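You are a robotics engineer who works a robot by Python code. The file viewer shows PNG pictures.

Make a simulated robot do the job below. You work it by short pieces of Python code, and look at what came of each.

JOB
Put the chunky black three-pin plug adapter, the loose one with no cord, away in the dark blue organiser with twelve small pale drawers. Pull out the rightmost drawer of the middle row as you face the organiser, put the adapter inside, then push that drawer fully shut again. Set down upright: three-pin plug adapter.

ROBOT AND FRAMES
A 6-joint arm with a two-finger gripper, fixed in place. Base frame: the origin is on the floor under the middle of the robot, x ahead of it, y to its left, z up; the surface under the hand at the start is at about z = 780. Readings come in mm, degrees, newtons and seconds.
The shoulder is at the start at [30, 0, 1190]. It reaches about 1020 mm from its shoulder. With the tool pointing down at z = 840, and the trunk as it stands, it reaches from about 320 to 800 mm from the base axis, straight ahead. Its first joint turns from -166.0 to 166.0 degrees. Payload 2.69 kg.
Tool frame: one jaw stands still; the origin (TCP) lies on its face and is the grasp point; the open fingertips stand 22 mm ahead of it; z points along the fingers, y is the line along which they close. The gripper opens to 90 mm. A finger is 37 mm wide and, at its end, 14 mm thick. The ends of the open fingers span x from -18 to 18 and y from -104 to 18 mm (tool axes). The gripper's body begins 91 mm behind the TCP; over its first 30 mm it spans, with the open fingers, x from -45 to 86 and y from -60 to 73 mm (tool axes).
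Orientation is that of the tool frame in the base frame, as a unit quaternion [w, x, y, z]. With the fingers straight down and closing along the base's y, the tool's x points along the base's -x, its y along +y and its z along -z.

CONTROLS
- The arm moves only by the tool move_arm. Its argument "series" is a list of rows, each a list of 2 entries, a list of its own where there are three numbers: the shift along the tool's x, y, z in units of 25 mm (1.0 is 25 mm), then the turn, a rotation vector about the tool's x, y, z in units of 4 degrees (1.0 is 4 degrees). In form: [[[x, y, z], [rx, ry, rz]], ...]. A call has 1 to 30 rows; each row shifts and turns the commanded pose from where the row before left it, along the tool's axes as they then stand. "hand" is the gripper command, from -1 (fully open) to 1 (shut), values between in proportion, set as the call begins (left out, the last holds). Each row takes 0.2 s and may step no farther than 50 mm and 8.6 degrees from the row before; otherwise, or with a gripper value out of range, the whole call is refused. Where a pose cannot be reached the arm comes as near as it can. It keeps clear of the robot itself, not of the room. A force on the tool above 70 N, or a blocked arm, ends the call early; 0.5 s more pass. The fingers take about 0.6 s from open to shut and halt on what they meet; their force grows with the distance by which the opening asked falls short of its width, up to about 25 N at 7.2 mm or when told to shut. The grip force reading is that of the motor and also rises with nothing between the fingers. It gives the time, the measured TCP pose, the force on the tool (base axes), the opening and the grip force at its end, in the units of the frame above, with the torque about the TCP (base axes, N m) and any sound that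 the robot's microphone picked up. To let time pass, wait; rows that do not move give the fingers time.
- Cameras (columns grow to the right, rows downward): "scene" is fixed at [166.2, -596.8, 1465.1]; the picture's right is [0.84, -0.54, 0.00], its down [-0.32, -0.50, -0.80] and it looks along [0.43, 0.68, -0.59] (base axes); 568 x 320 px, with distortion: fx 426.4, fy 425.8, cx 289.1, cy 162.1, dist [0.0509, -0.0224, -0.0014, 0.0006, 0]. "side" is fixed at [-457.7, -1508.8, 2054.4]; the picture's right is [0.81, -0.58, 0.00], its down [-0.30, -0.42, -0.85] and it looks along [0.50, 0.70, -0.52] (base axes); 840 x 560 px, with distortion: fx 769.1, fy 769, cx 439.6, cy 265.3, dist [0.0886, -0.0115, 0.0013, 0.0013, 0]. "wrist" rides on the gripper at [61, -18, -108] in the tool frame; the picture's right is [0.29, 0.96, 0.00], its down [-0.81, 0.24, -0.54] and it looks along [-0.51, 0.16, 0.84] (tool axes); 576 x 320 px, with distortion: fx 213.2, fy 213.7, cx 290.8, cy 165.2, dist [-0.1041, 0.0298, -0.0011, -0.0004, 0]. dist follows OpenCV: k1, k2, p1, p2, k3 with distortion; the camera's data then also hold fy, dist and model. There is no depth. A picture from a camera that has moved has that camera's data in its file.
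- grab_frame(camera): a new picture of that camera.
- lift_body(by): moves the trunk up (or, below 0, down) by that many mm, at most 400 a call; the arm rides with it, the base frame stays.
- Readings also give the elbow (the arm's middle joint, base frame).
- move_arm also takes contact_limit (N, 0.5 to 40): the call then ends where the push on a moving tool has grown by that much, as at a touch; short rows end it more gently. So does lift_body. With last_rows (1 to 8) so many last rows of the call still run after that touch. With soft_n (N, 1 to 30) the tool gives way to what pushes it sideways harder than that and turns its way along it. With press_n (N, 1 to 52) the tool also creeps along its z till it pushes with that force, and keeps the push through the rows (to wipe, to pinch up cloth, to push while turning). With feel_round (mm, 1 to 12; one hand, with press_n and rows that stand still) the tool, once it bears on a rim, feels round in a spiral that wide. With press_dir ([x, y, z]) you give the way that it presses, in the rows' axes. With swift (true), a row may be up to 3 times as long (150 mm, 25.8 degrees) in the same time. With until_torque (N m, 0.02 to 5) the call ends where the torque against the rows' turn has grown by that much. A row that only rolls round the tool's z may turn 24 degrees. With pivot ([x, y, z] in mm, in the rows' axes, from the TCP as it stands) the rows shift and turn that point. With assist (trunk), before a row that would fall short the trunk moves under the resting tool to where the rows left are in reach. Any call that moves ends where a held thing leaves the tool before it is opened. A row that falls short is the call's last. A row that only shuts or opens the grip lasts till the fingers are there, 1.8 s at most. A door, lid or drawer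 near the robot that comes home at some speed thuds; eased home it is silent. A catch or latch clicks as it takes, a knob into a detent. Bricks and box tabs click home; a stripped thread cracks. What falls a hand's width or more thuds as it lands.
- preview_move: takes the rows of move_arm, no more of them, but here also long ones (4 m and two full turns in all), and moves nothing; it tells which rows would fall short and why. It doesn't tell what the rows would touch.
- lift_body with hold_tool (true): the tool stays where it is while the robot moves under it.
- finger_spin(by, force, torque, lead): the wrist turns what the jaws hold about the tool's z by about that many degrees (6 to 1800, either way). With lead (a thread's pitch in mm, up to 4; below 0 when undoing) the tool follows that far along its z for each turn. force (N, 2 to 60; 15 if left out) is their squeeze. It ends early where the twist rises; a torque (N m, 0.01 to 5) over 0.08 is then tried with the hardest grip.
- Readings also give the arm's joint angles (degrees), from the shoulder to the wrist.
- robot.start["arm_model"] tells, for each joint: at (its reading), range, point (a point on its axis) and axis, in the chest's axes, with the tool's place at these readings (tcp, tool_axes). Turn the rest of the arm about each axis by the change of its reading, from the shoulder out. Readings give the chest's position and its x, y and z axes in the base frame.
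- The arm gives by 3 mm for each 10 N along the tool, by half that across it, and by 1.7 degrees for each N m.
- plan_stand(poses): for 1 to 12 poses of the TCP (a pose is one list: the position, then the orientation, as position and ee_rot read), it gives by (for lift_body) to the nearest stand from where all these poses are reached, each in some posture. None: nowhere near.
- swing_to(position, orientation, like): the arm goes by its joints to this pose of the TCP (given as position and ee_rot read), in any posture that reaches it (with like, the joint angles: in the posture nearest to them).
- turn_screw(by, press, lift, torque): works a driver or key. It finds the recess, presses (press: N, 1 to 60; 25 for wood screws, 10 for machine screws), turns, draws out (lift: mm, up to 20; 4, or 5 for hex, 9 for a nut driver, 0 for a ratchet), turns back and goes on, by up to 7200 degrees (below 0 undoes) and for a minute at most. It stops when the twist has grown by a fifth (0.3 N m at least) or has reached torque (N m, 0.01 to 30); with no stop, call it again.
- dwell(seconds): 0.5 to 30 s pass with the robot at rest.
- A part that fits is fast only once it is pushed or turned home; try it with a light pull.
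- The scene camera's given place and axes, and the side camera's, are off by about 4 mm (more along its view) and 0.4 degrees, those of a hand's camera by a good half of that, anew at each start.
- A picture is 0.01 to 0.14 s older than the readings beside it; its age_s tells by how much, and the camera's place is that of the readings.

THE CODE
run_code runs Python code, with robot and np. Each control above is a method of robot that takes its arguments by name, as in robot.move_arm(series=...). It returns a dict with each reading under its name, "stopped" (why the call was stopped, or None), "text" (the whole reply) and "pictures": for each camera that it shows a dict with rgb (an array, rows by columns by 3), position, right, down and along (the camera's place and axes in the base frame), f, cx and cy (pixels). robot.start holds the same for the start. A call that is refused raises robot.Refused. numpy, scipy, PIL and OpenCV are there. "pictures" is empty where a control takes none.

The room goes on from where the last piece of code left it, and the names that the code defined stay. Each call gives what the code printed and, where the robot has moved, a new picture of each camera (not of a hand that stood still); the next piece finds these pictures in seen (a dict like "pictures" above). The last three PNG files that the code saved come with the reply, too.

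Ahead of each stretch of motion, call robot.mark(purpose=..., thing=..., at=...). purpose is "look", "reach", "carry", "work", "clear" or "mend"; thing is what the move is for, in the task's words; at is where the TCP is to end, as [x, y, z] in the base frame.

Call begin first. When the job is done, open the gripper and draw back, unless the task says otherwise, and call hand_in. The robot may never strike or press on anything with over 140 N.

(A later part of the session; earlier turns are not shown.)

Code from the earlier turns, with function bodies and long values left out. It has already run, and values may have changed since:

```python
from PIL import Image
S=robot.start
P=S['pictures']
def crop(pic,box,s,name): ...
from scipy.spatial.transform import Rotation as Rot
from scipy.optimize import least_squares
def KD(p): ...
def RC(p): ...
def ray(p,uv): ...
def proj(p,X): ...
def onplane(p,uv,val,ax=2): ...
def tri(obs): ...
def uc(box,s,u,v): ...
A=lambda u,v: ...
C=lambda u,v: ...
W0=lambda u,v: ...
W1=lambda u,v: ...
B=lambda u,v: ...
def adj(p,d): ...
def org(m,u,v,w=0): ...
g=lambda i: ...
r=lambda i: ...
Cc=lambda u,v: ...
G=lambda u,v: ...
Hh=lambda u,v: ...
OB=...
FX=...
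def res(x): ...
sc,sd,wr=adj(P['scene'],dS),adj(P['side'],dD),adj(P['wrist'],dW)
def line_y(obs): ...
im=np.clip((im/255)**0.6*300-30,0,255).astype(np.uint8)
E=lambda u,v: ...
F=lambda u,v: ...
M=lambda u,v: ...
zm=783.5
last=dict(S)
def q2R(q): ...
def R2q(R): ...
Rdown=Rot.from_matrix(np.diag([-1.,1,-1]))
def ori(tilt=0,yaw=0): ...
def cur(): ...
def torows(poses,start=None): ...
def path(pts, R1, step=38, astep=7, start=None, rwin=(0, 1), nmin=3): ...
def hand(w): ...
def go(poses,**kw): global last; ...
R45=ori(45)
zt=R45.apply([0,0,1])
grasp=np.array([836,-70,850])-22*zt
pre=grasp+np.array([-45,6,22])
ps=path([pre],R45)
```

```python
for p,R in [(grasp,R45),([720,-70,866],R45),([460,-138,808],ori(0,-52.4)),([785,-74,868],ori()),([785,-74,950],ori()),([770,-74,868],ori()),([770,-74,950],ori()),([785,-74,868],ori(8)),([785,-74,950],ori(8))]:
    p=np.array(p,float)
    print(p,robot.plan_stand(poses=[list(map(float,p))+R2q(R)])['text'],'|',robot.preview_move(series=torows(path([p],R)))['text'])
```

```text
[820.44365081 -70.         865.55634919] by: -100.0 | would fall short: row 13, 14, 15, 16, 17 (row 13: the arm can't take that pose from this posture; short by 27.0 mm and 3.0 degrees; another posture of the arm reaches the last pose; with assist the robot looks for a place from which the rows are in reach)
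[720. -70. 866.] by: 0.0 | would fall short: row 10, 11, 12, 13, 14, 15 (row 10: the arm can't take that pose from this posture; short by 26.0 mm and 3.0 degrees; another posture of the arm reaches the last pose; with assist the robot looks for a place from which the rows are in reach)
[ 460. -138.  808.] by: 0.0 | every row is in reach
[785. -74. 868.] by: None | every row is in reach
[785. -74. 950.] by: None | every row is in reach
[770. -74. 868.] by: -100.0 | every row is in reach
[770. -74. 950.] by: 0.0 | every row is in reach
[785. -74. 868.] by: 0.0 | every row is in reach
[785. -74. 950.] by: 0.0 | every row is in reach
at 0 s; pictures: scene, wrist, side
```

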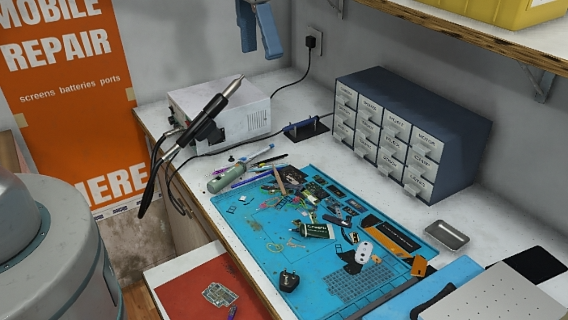

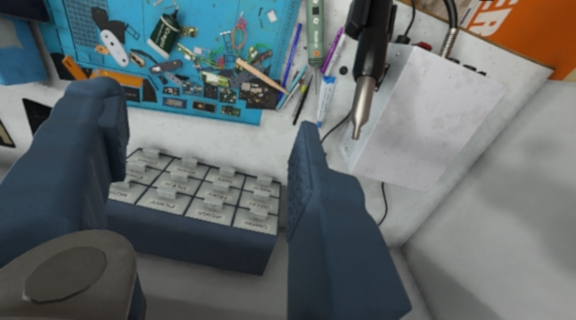

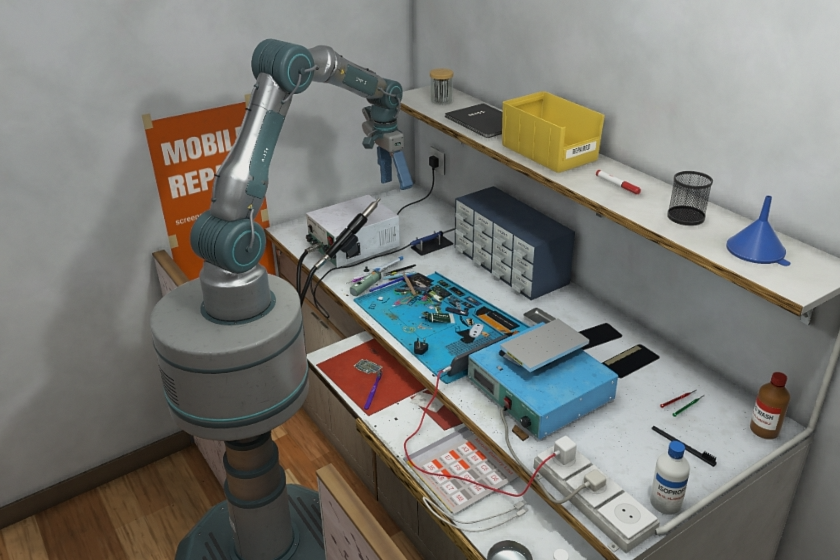

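```python
AM=S['arm_model']
def fk(q,dz=0):
    R=Rot.identity(); t=np.zeros(3); pts=[]
    for i in range(7):
        pt=np.array(AM['point'][i]); pts.append(R.apply(pt)+t)
        if i==2: continue
        Ri=Rot.from_rotvec(np.array(AM['axis'][i])*np.radians(q[i]-AM['at'][i]))
        t=t+R.apply(pt-Ri.apply(pt)); R=R*Ri
    Cx=np.array(S['chest axes']).T; cp=np.array(S['chest position'])+[0,0,dz]
    return Cx@(R.apply(AM['tcp'])+t)+cp, Rot.from_matrix(Cx@R.as_matrix()@np.array(AM['tool_axes']).T), [Cx@p+cp for p in pts]
def ik(p,R,dz=0,q0=None):
    q0=np.array(q0 if q0 is not None else [5,45,0,85,0,30,0],float)
    def f(q):
        a,b,_=fk(q,dz); return np.r_[a-p,200*(b.inv()*R).as_rotvec(),1e-3*(q-q0)]
    s=least_squares(f,q0); return s.x.round(1),round(np.linalg.norm(s.fun[:6]),1),fk(s.x,dz)[2][3].round(),fk(s.x,dz)[2][5].round()
print(fk(AM['at'])[0])
for dz in (0,-100):
    for tl in (20,25,30,35):
        for X in (822,715):
            print(dz,tl,X,ik(np.array([X,-70,866]),ori(tl),dz))
    for X in (765,785):
      for Z in (868,940): print(dz,X,Z,ik(np.array([X,-74,Z]),ori(0),dz))
```

```text
[ 565.7602   183.05806 1140.95215]
0 20 822 (array([ 5.7, 70.2, -0. , 58.1,  3.7, 31.8, -8.5]), np.float64(0.0), array([ 424.,  -39., 1291.]), array([ 741.,  -70., 1090.]))
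0 20 715 (array([  6.7,  57.3,  -0. ,  88.3,   9. ,  14.7, -15. ]), np.float64(0.0), array([ 391.,  -42., 1376.]), array([ 634.,  -70., 1090.]))
0 25 822 (array([  5.8,  68.1,  -0. ,  64.3,   6.4,  22.8, -11.2]), np.float64(0.0), array([ 420.,  -39., 1305.]), array([ 721.,  -70., 1082.]))
0 25 715 (array([  6.9,  56.4,   0. ,  92.3,  24.6,   7. , -30.7]), np.float64(0.0), array([ 388.,  -43., 1381.]), array([ 614.,  -70., 1082.]))
0 30 822 (array([  6. ,  66.6,   0. ,  69.5,  12.2,  14.3, -17. ]), np.float64(0.0), array([ 417.,  -40., 1315.]), array([ 703.,  -70., 1072.]))
0 30 715 (array([  7.1,  56. ,   0. ,  95.9, -63.9,  -3.9,  57.7]), np.float64(0.0), array([ 387.,  -44., 1384.]), array([ 596.,  -70., 1072.]))
0 35 822 (array([  6.2,  65.7,   0. ,  73.9,  32.9,   6.5, -37.7]), np.float64(0.0), array([ 415.,  -41., 1321.]), array([ 685.,  -70., 1061.]))
0 35 715 (array([  7.3,  56. ,   0. ,  99. , -23.3, -10.7,  16.9]), np.float64(0.0), array([ 386.,  -45., 1384.]), array([ 578.,  -70., 1061.]))
0 765 868 (array([ 5.8, 73. ,  0. , 49. ,  0. , 58. , -5.8]), np.float64(0.0), array([ 428.,  -40., 1271.]), array([ 765.,  -74., 1106.]))
0 765 940 (array([ 5.8, 66.5,  0. , 51.1,  0. , 62.5, -5.8]), np.float64(0.0), array([ 416.,  -39., 1316.]), array([ 765.,  -74., 1178.]))
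0 785 868 (array([ 5.6, 77.9,  0. , 38.5,  0. , 63.6, -5.6]), np.float64(0.0), array([ 434.,  -39., 1237.]), array([ 785.,  -74., 1106.]))
0 785 940 (array([ 5.6, 71.1, -0. , 41.2,  0. , 67.6, -5.6]), np.float64(0.0), array([ 425.,  -38., 1284.]), array([ 785.,  -74., 1178.]))
-100 20 822 (array([ 5.7, 61. , -0. , 60.7,  3.1, 38.5, -7.8]), np.float64(0.0), array([ 403.,  -36., 1252.]), array([ 741.,  -70., 1090.]))
-100 20 715 (array([  6.7,  47. ,  -0. ,  90.2,   5.9,  23. , -11.7]), np.float64(0.0), array([ 352.,  -37., 1338.]), array([ 634.,  -70., 1090.]))
-100 25 822 (array([ 5.8, 58.6, -0. , 67. ,  5. , 29.6, -9.6]), np.float64(0.0), array([ 396.,  -37., 1268.]), array([ 721.,  -70., 1082.]))
-100 25 715 (array([  6.9,  45.8,   0. ,  94.5,  11.2,  15.1, -17.1]), np.float64(0.0), array([ 347.,  -38., 1345.]), array([ 614.,  -70., 1082.]))
-100 30 822 (array([  6. ,  56.8,  -0. ,  72.5,   8.4,  21. , -13. ]), np.float64(0.0), array([ 390.,  -37., 1279.]), array([ 703.,  -70., 1072.]))
-100 30 715 (array([  7.1,  45. ,  -0. ,  98.5,  27.8,   7.7, -33.7]), np.float64(0.0), array([ 343.,  -38., 1349.]), array([ 596.,  -70., 1072.]))
-100 35 822 (array([  6.1,  55.6,   0. ,  77.2,  16.1,  12.8, -20.8]), np.float64(0.0), array([ 386.,  -38., 1287.]), array([ 685.,  -70., 1061.]))
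-100 35 715 (array([  7.3,  44.5,  -0. , 102. , -72.8,  -4.4,  66.7]), np.float64(0.0), array([ 341.,  -39., 1351.]), array([ 578.,  -70., 1061.]))
-100 765 868 (array([ 5.8, 64.3,  0. , 51. ,  0. , 64.7, -5.8]), np.float64(0.0), array([ 411.,  -38., 1230.]), array([ 765.,  -74., 1106.]))
-100 765 940 (array([ 5.8, 59.8,  0. , 48.8,  0. , 71.4, -5.8]), np.float64(0.0), array([ 399.,  -37., 1260.]), array([ 765.,  -74., 1178.]))
-100 785 868 (array([ 5.6, 69. , -0. , 41.2,  0. , 69.8, -5.6]), np.float64(0.0), array([ 422.,  -38., 1198.]), array([ 785.,  -74., 1106.]))
-100 785 940 (array([ 5.6, 65. , -0. , 38.2,  0. , 76.7, -5.6]), np.float64(0.0), array([ 413.,  -37., 1225.]), array([ 785.,  -74., 1178.]))
at 0 s; pictures: none, as the robot has not moved
```

```python
print('table/wall corner',onplane(sc,Cc(368,268),781),onplane(sd,C(122,72),781))
crop(P['side'],(600,130,840,340),5,'a.png')
crop(P['side'],(390,60,520,200),7,'b.png')
for wx in (1020,1030):
    c=onplane(sd,G(588,268),wx,0); print(wx,c,[onplane(sd,uv,c[2]).round() for uv in (G(500,372),G(838,558),(803,305))],[onplane(sc,uv,c[2]).round() for uv in (Cc(750,2),Cc(1470,238))])
```

```text
table/wall corner [1017.09858214  716.63874429  781.        ] [1010.8131547   717.07525787  781.        ]
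1020 [1020.          720.13004575 1153.74055177] [array([ 900.,  618., 1154.]), array([ 891.,  327., 1154.]), array([ 900., -871., 1154.])] [array([ 971.,  205., 1154.]), array([ 973., -248., 1154.])]
1030 [1030.          735.224909   1147.65519666] [array([ 909.,  632., 1148.]), array([ 900.,  340., 1148.]), array([ 909., -867., 1148.])] [array([ 986.,  221., 1148.]), array([ 988., -241., 1148.])]
at 0 s; pictures: a.png, b.png
```

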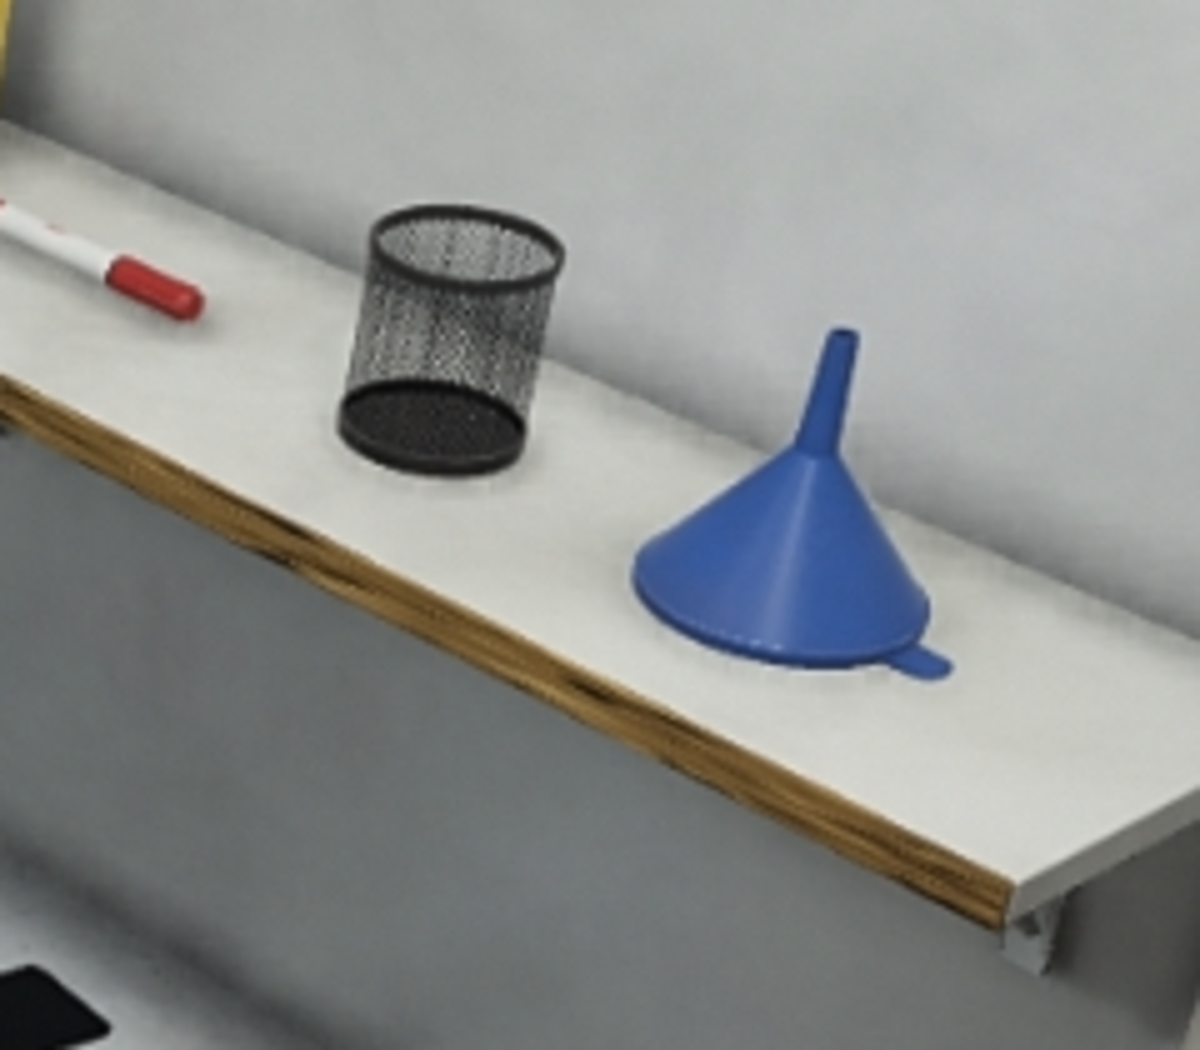

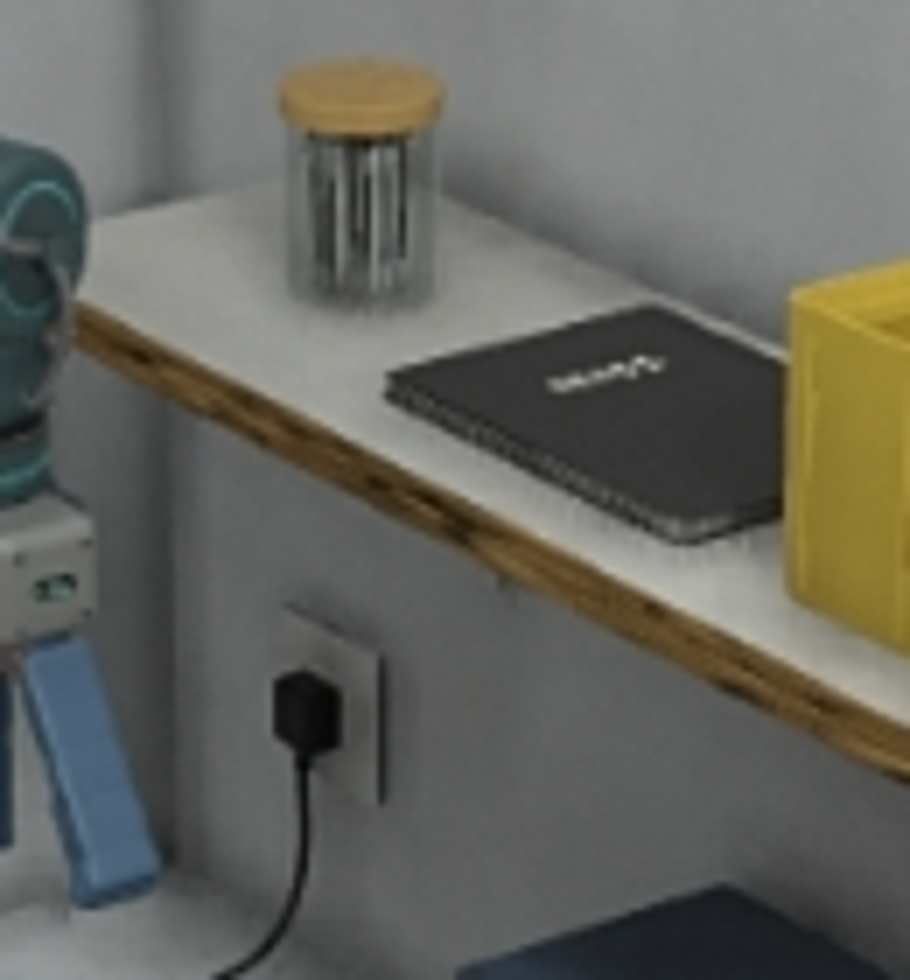

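```python
N=lambda u,v: uc((600,130),5,u,v)
for wx in (1010,1020):
    cs=[onplane(sd,uv,wx,0) for uv in (N(0,120),N(570,365),N(1198,640))]; z=np.mean([c[2] for c in cs])
    print(wx,np.round(cs),[onplane(sd,uv,z).round() for uv in (N(0,374),N(1015,884))],[onplane(sc,uv,z).round() for uv in (Cc(750,2),Cc(1470,238))])
Rh=ori(23); zt=Rh.apply([0,0,1])
grasp=np.array([830,-70,846])-22*zt; print(grasp)
pre=np.array([778,-63,876.])
ps=path([[650,-20,1010],pre],Rh)
pv=robot.preview_move(series=torows(ps))['text']; print(len(ps),pv)
print([ik(p,R)[3] for p,R in ps[::3]])
print(robot.preview_move(series=torows(ps+[(grasp,Rh),(grasp-[40,0,0],Rh),(grasp-[80,0,0],Rh),(grasp-[115,0,0],Rh)]))['text'])
if pv.startswith('every'):
    robot.mark(purpose='reach',thing='rightmost drawer of the middle row',at=grasp.round(1).tolist())
    r=go(ps,hand=hand(54))
```

```text
1010 [[1010. -192. 1222.]
 [1010. -557. 1224.]
 [1010. -861. 1222.]] [array([ 793., -406., 1223.]), array([ 791., -922., 1223.])] [array([ 792.,   27., 1223.]), array([ 794., -326., 1223.])]
1020 [[1020. -183. 1216.]
 [1020. -550. 1218.]
 [1020. -857. 1216.]] [array([ 801., -398., 1217.]), array([ 800., -918., 1217.])] [array([ 807.,   41., 1217.]), array([ 808., -319., 1217.])]
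[821.40391517 -70.         866.25110678]
16 every row is in reach
[array([ 570.,  176., 1371.]), array([ 578.,  125., 1336.]), array([ 597.,   54., 1276.]), array([ 628.,  -11., 1202.]), array([ 663.,  -49., 1134.]), array([ 685.,  -63., 1095.])]
every row is in reach
t: 4.4
position: [775.8, -63.1, 877.9]
ee_rot: [0.197, 0.0, 0.98, 0.001]
force: [-0.3, 0.2, -0.3]
moment: [-0.01, 0.01, 0.01]
grip_width: 53.9
grasp_force: 0.0
joint angles: [5.6, 60.9, 0.0, 77.3, 7.0, 19.0, -11.8]
elbow: [403.6, -38.4, 1351.4]
joints allow a turn about the tool's z of: [180.0, -160.0]
trunk travel left (down, up): [-259.0, 281.0]
chest position: [4.9, -0.2, 1189.3]
chest axes: [[1.0, 0.0, -0.0041], [0.0, 1.0, 0.0004], [0.0041, -0.0004, 1.0]]
at 4 s; pictures: scene, wrist, side
```

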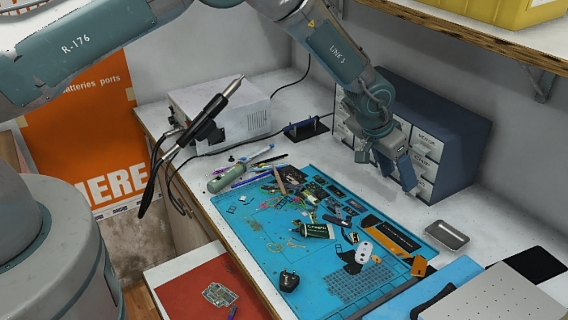

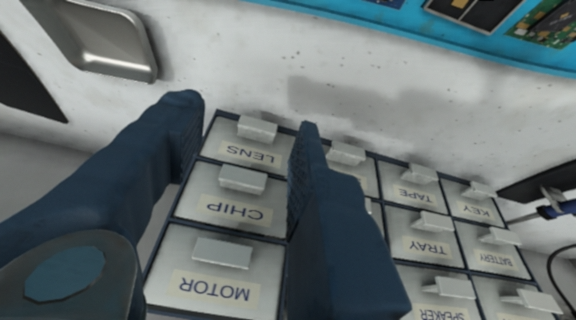

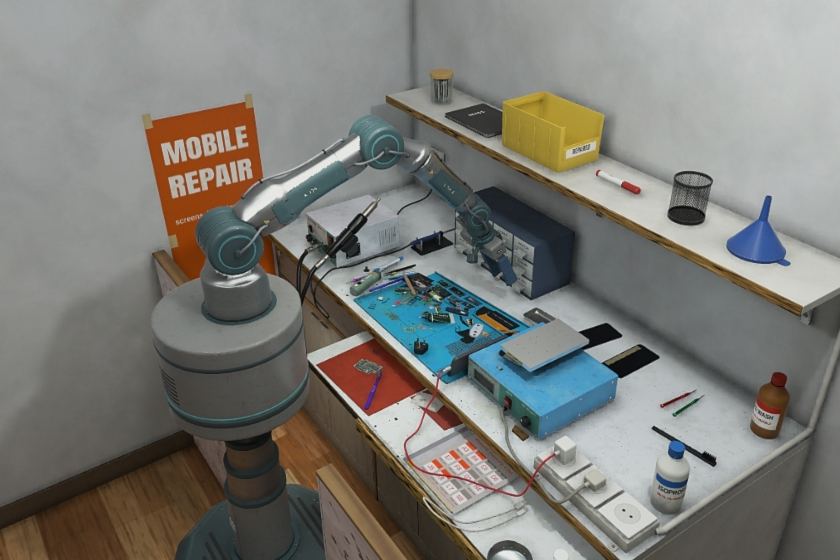

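```python
P1=dict(seen); L1=dict(last)
def gam(p,g=0.6): return (255*(p['rgb']/255.)**g).astype(np.uint8)
crop(gam(P1['wrist'],0.8),(130,80,340,320),5,'a.png')
crop(P1['wrist'],(320,130,576,320),5,'b.png')
crop(gam(P1['scene']),(330,90,460,220),8,'c.png')
print({a:b for a,b in P1['wrist'].items() if a!='rgb'})
p,R=cur()
print(R.inv().apply(P1['wrist']['position']-p), q2R(S['ee_rot']).inv().apply(P['wrist']['position']-np.array(S['position'])))
for t in [(18.5,0,22),(-18.5,0,22),(18.5,14,22),(0,0,0),(-18.5,0,-40)]:
    print(t,(proj(P1['wrist'],p+R.apply(t))[0]-[130,80])*5+2)
```

```text
{'position': array([678.4, -80.6, 953. ]), 'right': array([-0.2668,  0.9577, -0.1082]), 'down': array([0.5376, 0.2411, 0.8081]), 'along': array([ 0.7999,  0.1574, -0.5792]), 'f': 213.2, 'cx': 290.8, 'cy': 165.2, 'fy': 213.7, 'dist': array([-0.1041,  0.0298, -0.0011, -0.0004,  0.    ]), 'model': 'radial', 'age_s': 0.072}
[  60.80659101  -17.31424665 -106.93827824] [  59.5         -18.11376399 -106.86398624]
(18.5, 0, 22) [839.41959013 181.58787776]
(-18.5, 0, 22) [760.73404582 421.15541903]
(18.5, 14, 22) [943.81956448 212.31264208]
(0, 0, 0) [796.54939777 392.65827533]
(-18.5, 0, -40) [738.71844533 769.51500838]
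at 4 s; pictures: a.png, b.png, c.png
```

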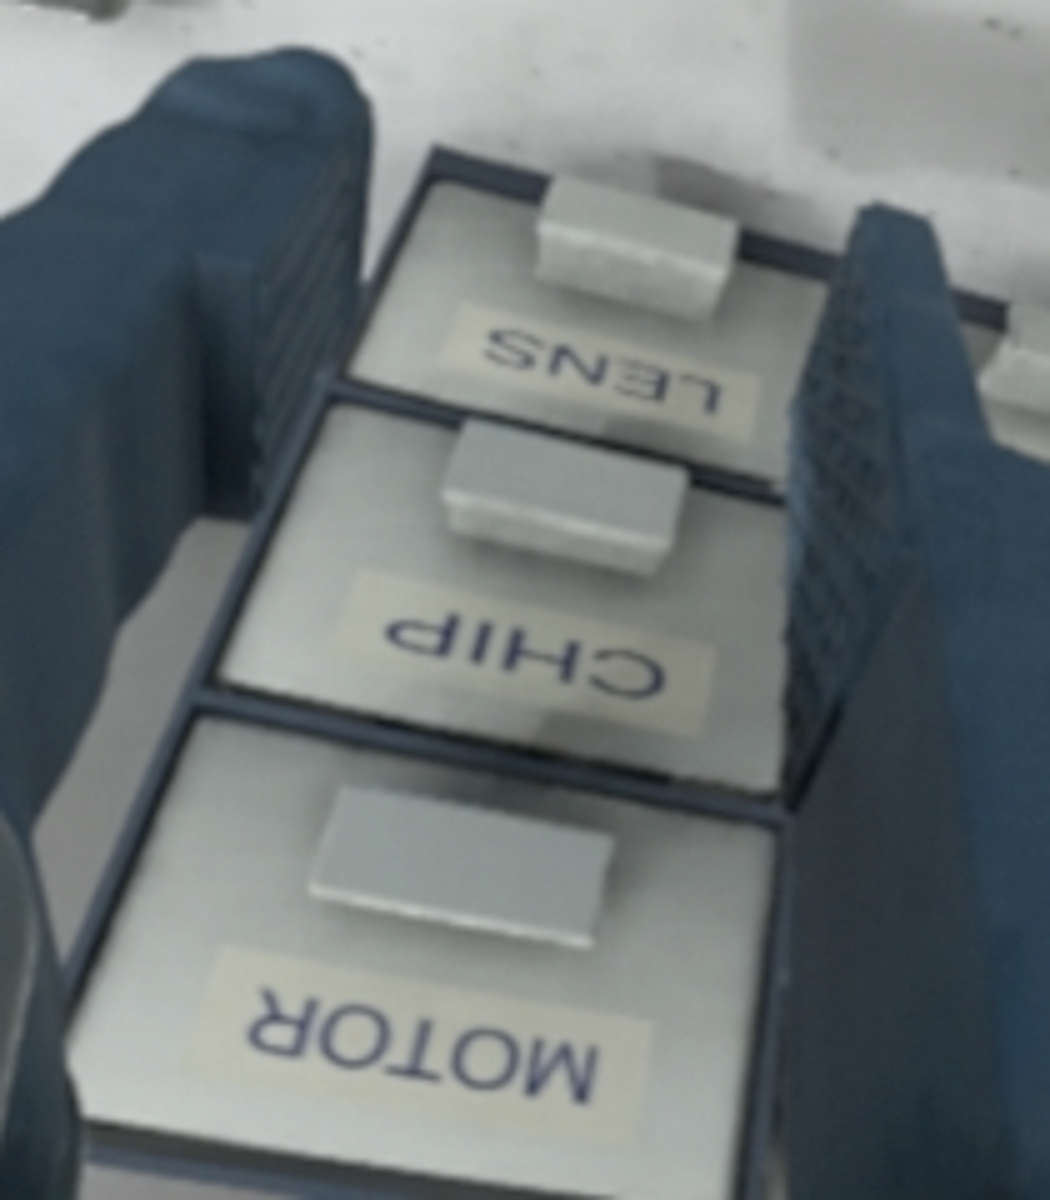

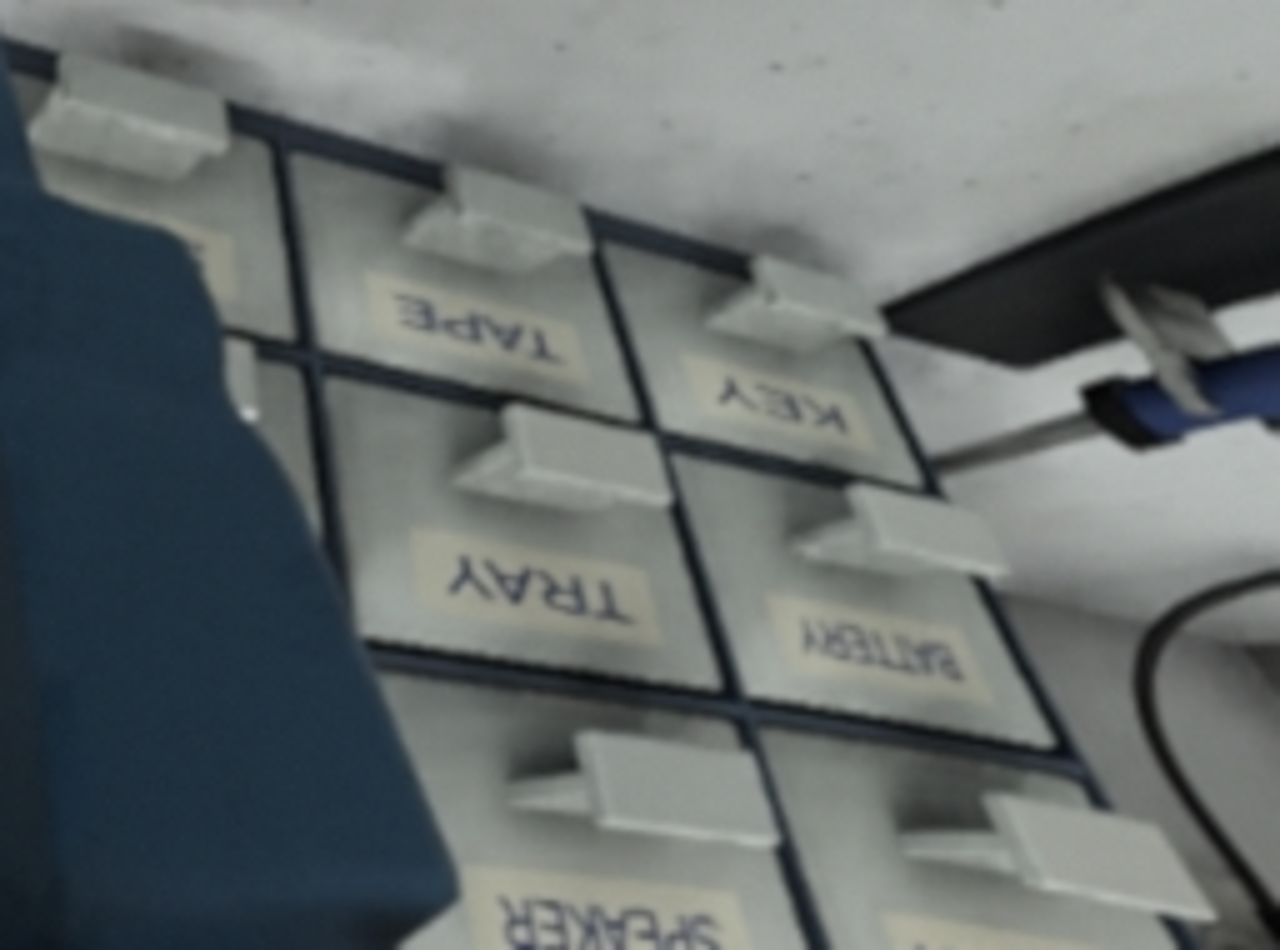

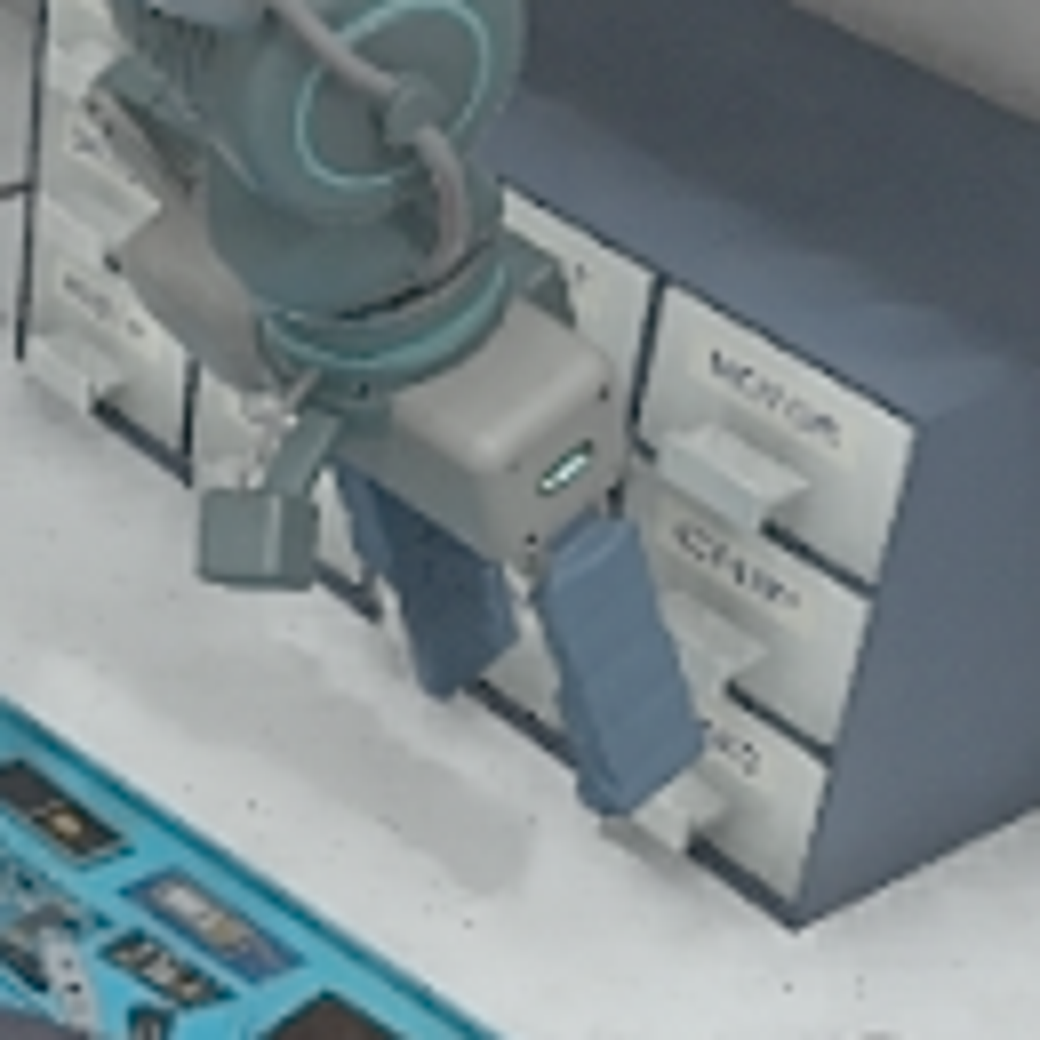

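```python
def adjw(p,d):
    q=dict(p); Rc=RC(p).T
    q['position']=np.array(p['position'])+Rc@d[:3]
    R2=Rc@Rot.from_rotvec(np.radians(d[3:6])).as_matrix()
    q['right'],q['down'],q['along']=R2.T
    return q
U=lambda u,v: uc((130,80),5,u,v); V=lambda u,v: uc((320,130),5,u,v); Y=lambda u,v: uc((330,90),8,u,v)
# m: x0,y0(line0 centre),yaw,py,z1,pz,D,zb,zt,hp,hw,hz(lip centre over line),hh
def mp(m,kind,a,b,c=0,d=0):
    x0,y0,yaw,py,z1,pz,D,zb,zt_,hp,hw,hz,hh=m
    if kind=='g': l=[0,a*py,z1+(b-1)*pz]
    if kind=='c': l=[c*D,-1+a*(4*py+2),zt_ if b else zb]
    if kind=='h': l=[-hp,(a+.5)*py+c*hw/2,z1+(b-1)*pz+hz+d*hh/2]
    return np.array([x0,y0,0])+Rot.from_euler('z',yaw,degrees=True).apply(l)
O2=[(c,uv,('c',)+m) for c,uv,m in OB[:17]]
O2+=[('scene',A(366,434),('g',2,2)),('scene',A(220,341),('g',3,2)),('scene',A(209,452),('g',3,1)),('scene',Hh(178,262),('g',1,2)),('scene',Hh(128,518),('g',1,1)),
('wrist',W0(520,332),('g',2,2)),('wrist',W0(736,383),('g',3,2)),('wrist',W0(760,297),('g',3,1)),('wrist',W0(303,279),('g',1,2)),('wrist',W0(368,203),('g',1,1)),('wrist',W0(566,252),('g',2,1)),
('w1',U(433,143),('c',0,0,0)),('w1',U(330,386),('g',0,1)),('w1',U(198,697),('g',0,2)),('w1',U(785,818),('g',1,2)),('w1',V(309,358),('g',2,1)),('w1',V(654,434),('g',3,1)),('w1',V(741,712),('g',3,2)),('w1',V(1080,766),('g',4,2)),
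('w1',U(465,420),('h',0,1,-1,-1)),('w1',U(688,466),('h',0,1,1,-1)),('w1',U(671,540),('h',0,1,1,1)),('w1',U(440,488),('h',0,1,-1,1)),
('w1',U(342,785),('h',0,2,-1,-1)),('w1',U(615,836),('h',0,2,1,-1)),('w1',U(594,942),('h',0,2,1,1)),('w1',U(307,888),('h',0,2,-1,1)),
('w1',U(554,175),('h',0,0,-1,-1)),('w1',U(740,220),('h',0,0,1,-1)),
('w1',V(575,731),('h',2,2,-1,-1)),('w1',V(780,846),('h',2,2,1,1)),('w1',V(983,793),('h',3,2,-1,-1)),('w1',V(1217,920),('h',3,2,1,1)),('w1',V(502,403),('h',2,1,-1,-1)),('w1',V(846,484),('h',3,1,-1,-1)),
('scene',Hh(380,412),('h',0,2,-1,-1)),('scene',Hh(318,682),('h',0,1,-1,-1)),('scene',Hh(260,927),('h',0,0,-1,-1)),('scene',Hh(116,820),('h',0,0,1,-1))]
p1,R1=cur()
FX2=FX+[('scene',Y(440,700),p1+R1.apply([18.5,0,22]))]
def res2(x):
    cams={'scene':adj(P['scene'],x[13:19]),'side':adj(P['side'],x[19:25]),'wrist':adjw(P['wrist'],x[25:31]),'w1':adjw(P1['wrist'],x[25:31])}
    o=[(proj(cams[c],mp(x[:13],*m))[0]-uv)/0.5 for c,uv,m in O2]
    o+=[(proj(cams[c],X)[0]-uv)/1.5 for c,uv,X in FX2]
    o+=[x[13:16]/4,x[16:19]/.3,x[19:22]/4,x[22:25]/.3,x[25:28]/2,x[28:31]/.2,[(x[7]-780)/3]]
    return np.concatenate(o)
s=least_squares(res2,np.r_[852,-136,0,94,841,59,152,780,960,21,37,21,15,np.zeros(18)],loss='soft_l1')
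np.set_printoptions(suppress=True,linewidth=160)
x2=s.x; print(x2.round(2)); print(np.sqrt(np.diag(np.linalg.inv(s.jac.T@s.jac))).round(2)); print(res2(x2).round(1))
m2=x2[:13]; dS,dD,dW=x2[13:19],x2[19:25],x2[25:31]
for c in (-1,1):
    for d in (-1,1): print(mp(m2,'h',0,1,c,d).round(1))
w1=adjw(P1['wrist'],dW)
def intool(pic,pose,uv,val,ax):
    o,d=ray(pic,uv); p,R=pose; o=R.inv().apply(o-p); d=R.inv().apply(d); return (o+d*(val-o[ax])/d[ax]).round(1)
for n,uv,xx in [('fix tip near',(864,205),18.5),('fix outer',(930,217),18.5),('fix far',(792,412),-18.5),('fix far up',(783,790),-18.5),('fix near up',(925,555),18.5),('fix far root',(790,1190),-18.5),('mov pad tip',(372,120),18.5),('mov pad root',(258,265),18.5),('mov far tip',(358,320),-18.5),('mov far root',(250,515),-18.5),('mov end',(300,47),18.5),('mov outer',(190,62),18.5)]:
    print(n,intool(w1,(p1,R1),U(*uv),xx,0),intool(P1['wrist'],(p1,R1),U(*uv),xx,0))
```

```text
[ 848.92 -136.23    0.19   93.09  845.62   58.52  153.89  781.45  961.12   20.05   36.49   19.28   13.38    1.28    0.53    0.23    0.2     0.12   -0.
   -0.41   -1.37   -0.75   -0.12    0.22   -0.03   -1.66   -0.76    3.13    0.05   -0.09    0.07]
[2.1  2.09 0.14 0.23 1.59 0.28 1.12 1.81 1.61 0.43 0.29 0.26 0.26 2.99 2.83 2.8  0.14 0.17 0.16 3.78 3.94 3.85 0.13 0.16 0.13 1.94 1.4  2.13 0.13 0.09 0.08]
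[-0.5  0.   2.5 -0.1  0.3  0.8 -0.4  0.4 -0.4 -0.5  0.3 -0.6  0.6  0.1 -0.3  0.6 -0.7 -0.1  0.  -0.3  0.3 -0.1  0.5 -0.  -0.   0.4  0.2  0.7  0.  -0.8 -0.7
 -0.5 -0.2  0.4 -0.1 -0.3  0.1 -0.2 -0.2  0.4 -0.6 -1.  -0.8 -0.3 -0.2  0.2 -0.3 -0.5  0.4 -0.  -0.9  0.6  0.3  0.1  0.1 -0.4  1.1  2.3 -0.2 -0.1 -2.1 -1.
  2.7  0.  -0.4 -0.5 -0.2  0.7 -0.9 -0.6  0.1  1.5  0.2 -0.4  0.1  2.7  1.1  1.7  0.1  0.7 -1.2 -1.1 -0.1  0.7 -0.   0.3 -1.3 -0.   0.8 -0.9  0.1  1.1  1.2
 -0.3 -2.2 -1.1  2.8 -0.2 -1.8  0.1  0.4 -0.6  1.5 -1.4  0.2 -0.5  0.3 -0.3  0.4  0.8  0.1  0.7  1.4 -0.1 -0.1  0.3  1.1 -0.3 -0.1  0.2  0.1  0.8  0.3  0.1
  0.1  0.7  0.4 -0.  -0.1 -0.3 -0.2 -0.4  0.7 -0.1 -0.8 -0.4  1.6  0.2 -0.5  0.3  0.5]
[ 828.8 -108.   858.2]
[ 828.8 -108.   871.6]
[828.7 -71.5 858.2]
[828.7 -71.5 871.6]
fix tip near [18.5  0.8 15. ] [18.5  2.9 16.1]
fix outer [18.5  9.3 17.5] [18.5 11.8 18.7]
fix far [-18.5   2.7  27.3] [-18.5   4.6  26.7]
fix far up [-18.5   2.5 -39.5] [-18.5   4.4 -41.4]
fix near up [ 18.5   1.9 -48.8] [ 18.5   4.1 -49.9]
fix far root [-18.5   3.6 -73.4] [-18.5   5.5 -76. ]
mov pad tip [ 18.5 -51.4  -0.1] [ 18.5 -51.    0.3]
mov pad root [ 18.5 -48.2 -33.5] [ 18.5 -47.8 -34.2]
mov far tip [-18.5 -58.1  22.7] [-18.5 -57.2  21.8]
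mov far root [-18.5 -54.5 -19.3] [-18.5 -53.6 -20.9]
mov end [ 18.5 -65.1  15.6] [ 18.5 -65.1  16.4]
mov outer [ 18.5 -71.    2.5] [ 18.5 -71.2   2.9]
at 4 s; pictures: none, as the robot has not moved
```

```python
grasp=np.array([819.4,-69.5,868.0])
robot.mark(purpose='reach',thing='rightmost drawer of the middle row',at=grasp.tolist())
r=go(path([[800,-67,870],grasp],Rh,step=12),contact_limit=6)
```

```text
t: 6.7
position: [820.6, -70.6, 866.5]
ee_rot: [0.198, -0.001, 0.98, 0.0]
force: [0.7, 0.0, -0.7]
moment: [0.02, 0.0, -0.01]
grip_width: 53.9
grasp_force: 0.0
joint angles: [5.7, 67.5, 0.0, 64.0, 5.1, 25.5, -9.9]
elbow: [420.5, -38.3, 1312.3]
joints allow a turn about the tool's z of: [180.0, -160.0]
trunk travel left (down, up): [-259.0, 281.0]
chest position: [5.4, -0.3, 1189.3]
chest axes: [[1.0, 0.0, -0.0045], [0.0, 1.0, 0.0004], [0.0045, -0.0004, 1.0]]
at 7 s; pictures: scene, wrist, side
```

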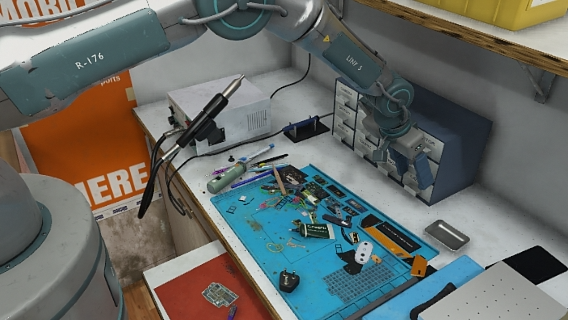

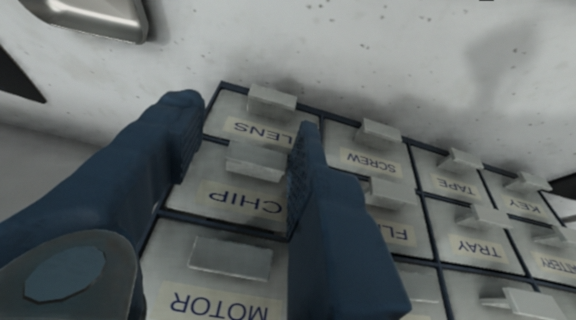

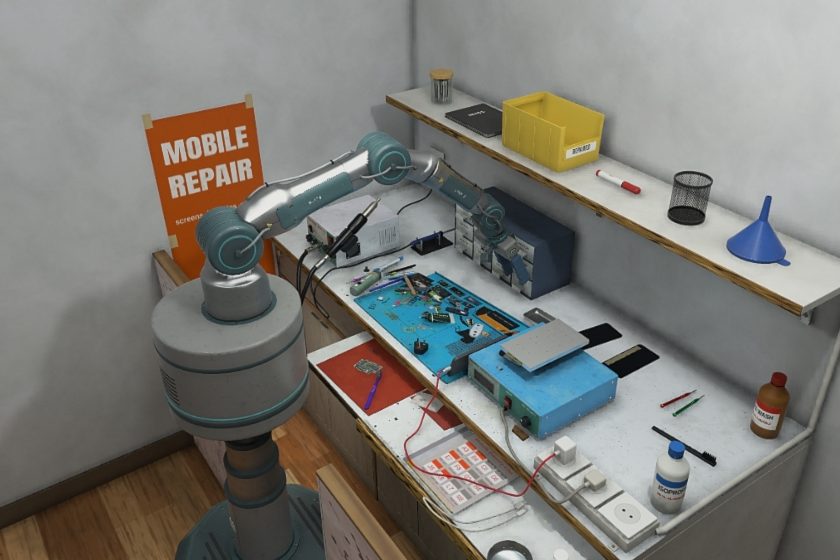

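```python
P2=dict(seen); L2=dict(last)
crop(gam(P2['wrist'],0.8),(130,60,370,260),5,'a.png')
crop(gam(P2['scene']),(350,90,480,220),8,'c.png')
w2=adjw(P2['wrist'],dW)
for c in (-1,1):
    for d in (-1,1): print(c,d,(proj(w2,mp(m2,'h',0,1,c,d))[0]-[130,60])*5+2)
```

```text
-1 -1 [521.03990112 403.43235783]
-1 1 [489.09199686 491.56898426]
1 -1 [812.88030785 479.08816833]
1 1 [800.21525508 568.83270408]
at 7 s; pictures: a.png, c.png
```

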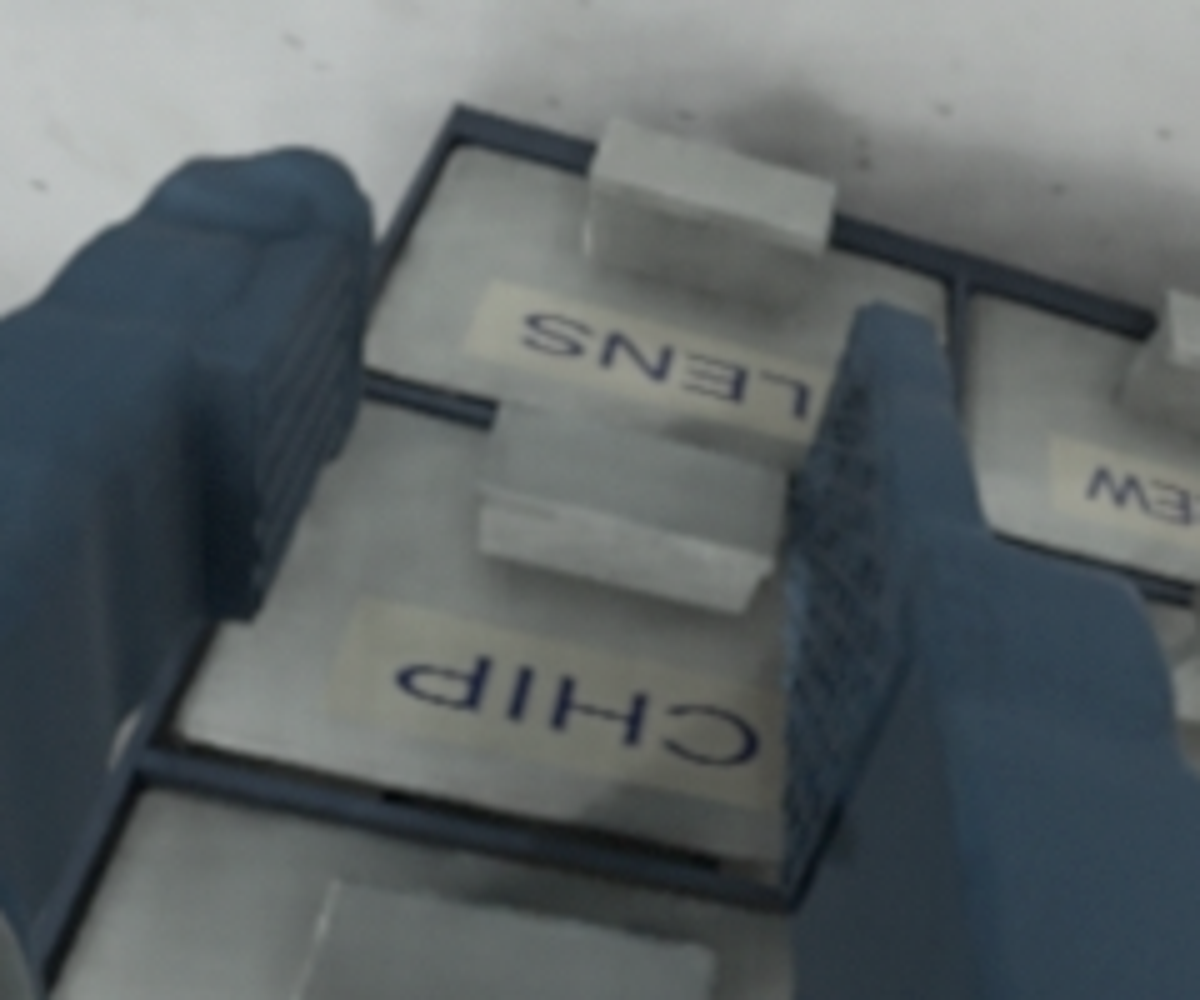

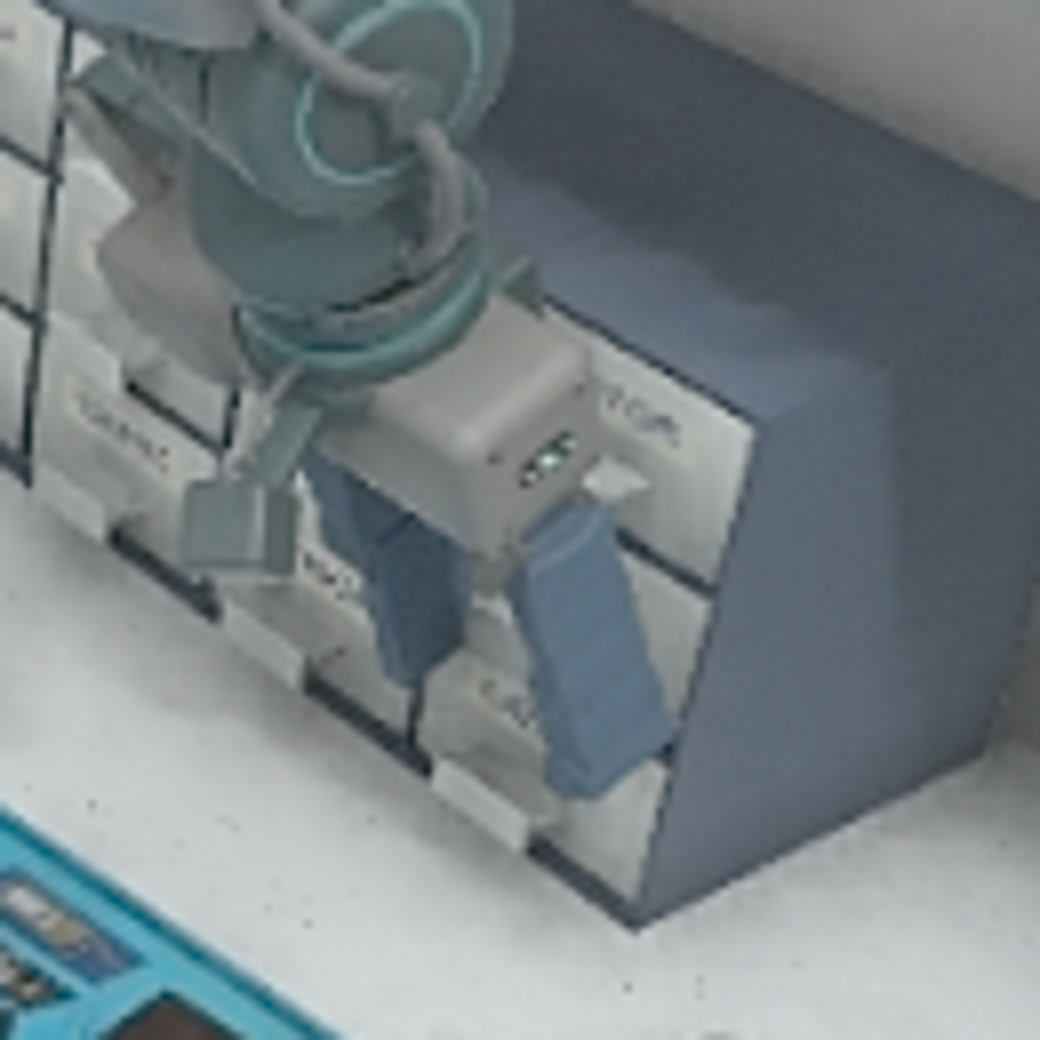

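```python
p,R=cur()
robot.mark(purpose='reach',thing='rightmost drawer of the middle row',at=(p+[0,-4.5,0]).tolist())
def mv(rows,**kw):
    global last
    r=robot.move_arm(series=rows,**kw); last=r; print(r['text']); return r
def sh(v,n=1):
    R=cur()[1]; return [[(R.inv().apply(np.array(v,float))/25/n).tolist(),[0,0,0]] for _ in range(n)]
Z=[[[0,0,0],[0,0,0]]]
r=mv(sh([0,-4.5,0],3),hand=hand(42),contact_limit=2.5)
r=mv(Z*3,hand=1,soft_n=4)
```

```text
t: 8.0
position: [822.2, -72.7, 867.1]
ee_rot: [0.198, -0.001, 0.98, 0.0]
force: [-0.4, 0.9, -0.9]
moment: [0.04, 0.04, 0.01]
grip_width: 41.8
grasp_force: 0.0
joint angles: [5.9, 67.6, 0.0, 63.7, 5.2, 25.7, -10.2]
elbow: [417.7, -38.9, 1308.4]
joints allow a turn about the tool's z of: [180.0, -160.0]
trunk travel left (down, up): [-259.0, 281.0]
chest position: [5.2, -0.2, 1189.3]
chest axes: [[1.0, -0.0001, -0.0044], [0.0001, 1.0, 0.0003], [0.0044, -0.0003, 1.0]]
stopped in row 3: the force on the tool changed by as much as was asked; the commanded pose now lies on the row's line, as far along as the tool got
t: 9.0
position: [822.1, -72.8, 866.8]
ee_rot: [0.2, -0.001, 0.98, -0.002]
force: [-1.2, 0.2, 0.1]
mean force: [-0.9, 0.62, -0.13]
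moment: [0.02, -0.04, 0.05]
grip_width: 35.4
grasp_force: 24.7
joint angles: [5.9, 67.5, 0.0, 64.1, 5.2, 25.2, -10.3]
elbow: [418.4, -42.5, 1308.0]
joints allow a turn about the tool's z of: [180.0, -160.0]
trunk travel left (down, up): [-259.0, 281.0]
chest position: [5.2, -0.3, 1189.3]
chest axes: [[1.0, -0.0001, -0.0044], [0.0001, 1.0, 0.0004], [0.0044, -0.0004, 1.0]]
at 9 s; pictures: scene, wrist, side
```

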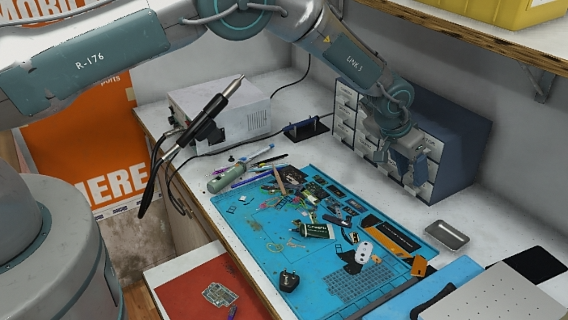

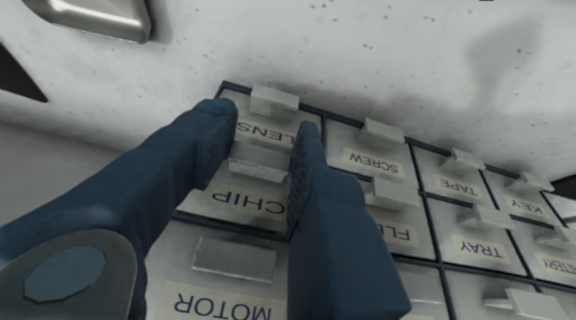

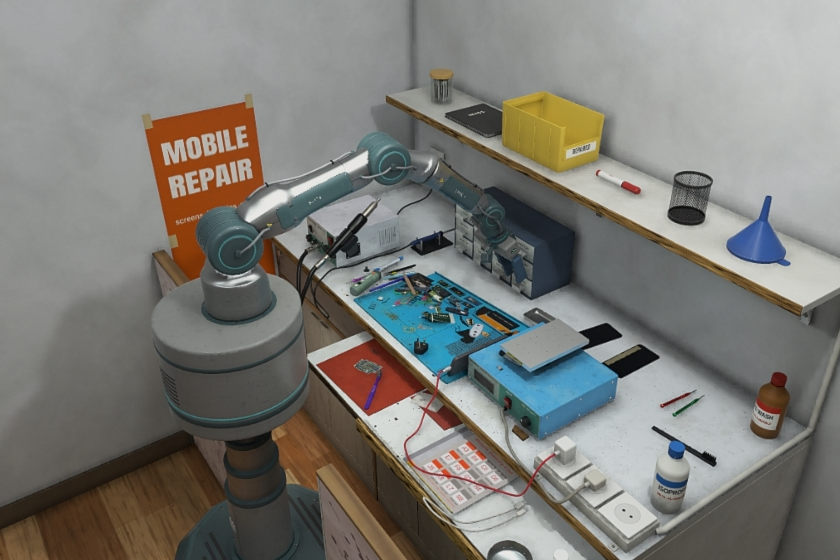

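```python
P3=dict(seen); L3=dict(last)
p,R=cur()
robot.mark(purpose='work',thing='rightmost drawer of the middle row',at=(p+[-105,0,0]).tolist())
r=mv(sh([-105,-0.2,0],15),contact_limit=12,soft_n=5)
```

```text
t: 13.6
position: [716.8, -71.7, 867.1]
ee_rot: [0.201, 0.001, 0.98, -0.001]
force: [0.3, 1.1, 1.2]
moment: [0.03, -0.03, 0.06]
grip_width: 35.4
grasp_force: 24.8
joint angles: [6.9, 56.1, 0.0, 91.5, 15.6, 9.4, -21.6]
elbow: [387.8, -42.6, 1382.6]
joints allow a turn about the tool's z of: [190.0, -150.0]
trunk travel left (down, up): [-259.0, 281.0]
chest position: [4.5, -0.3, 1189.3]
chest axes: [[1.0, 0.0, -0.0038], [0.0, 1.0, 0.0004], [0.0038, -0.0004, 1.0]]
at 14 s; pictures: scene, wrist, side
```

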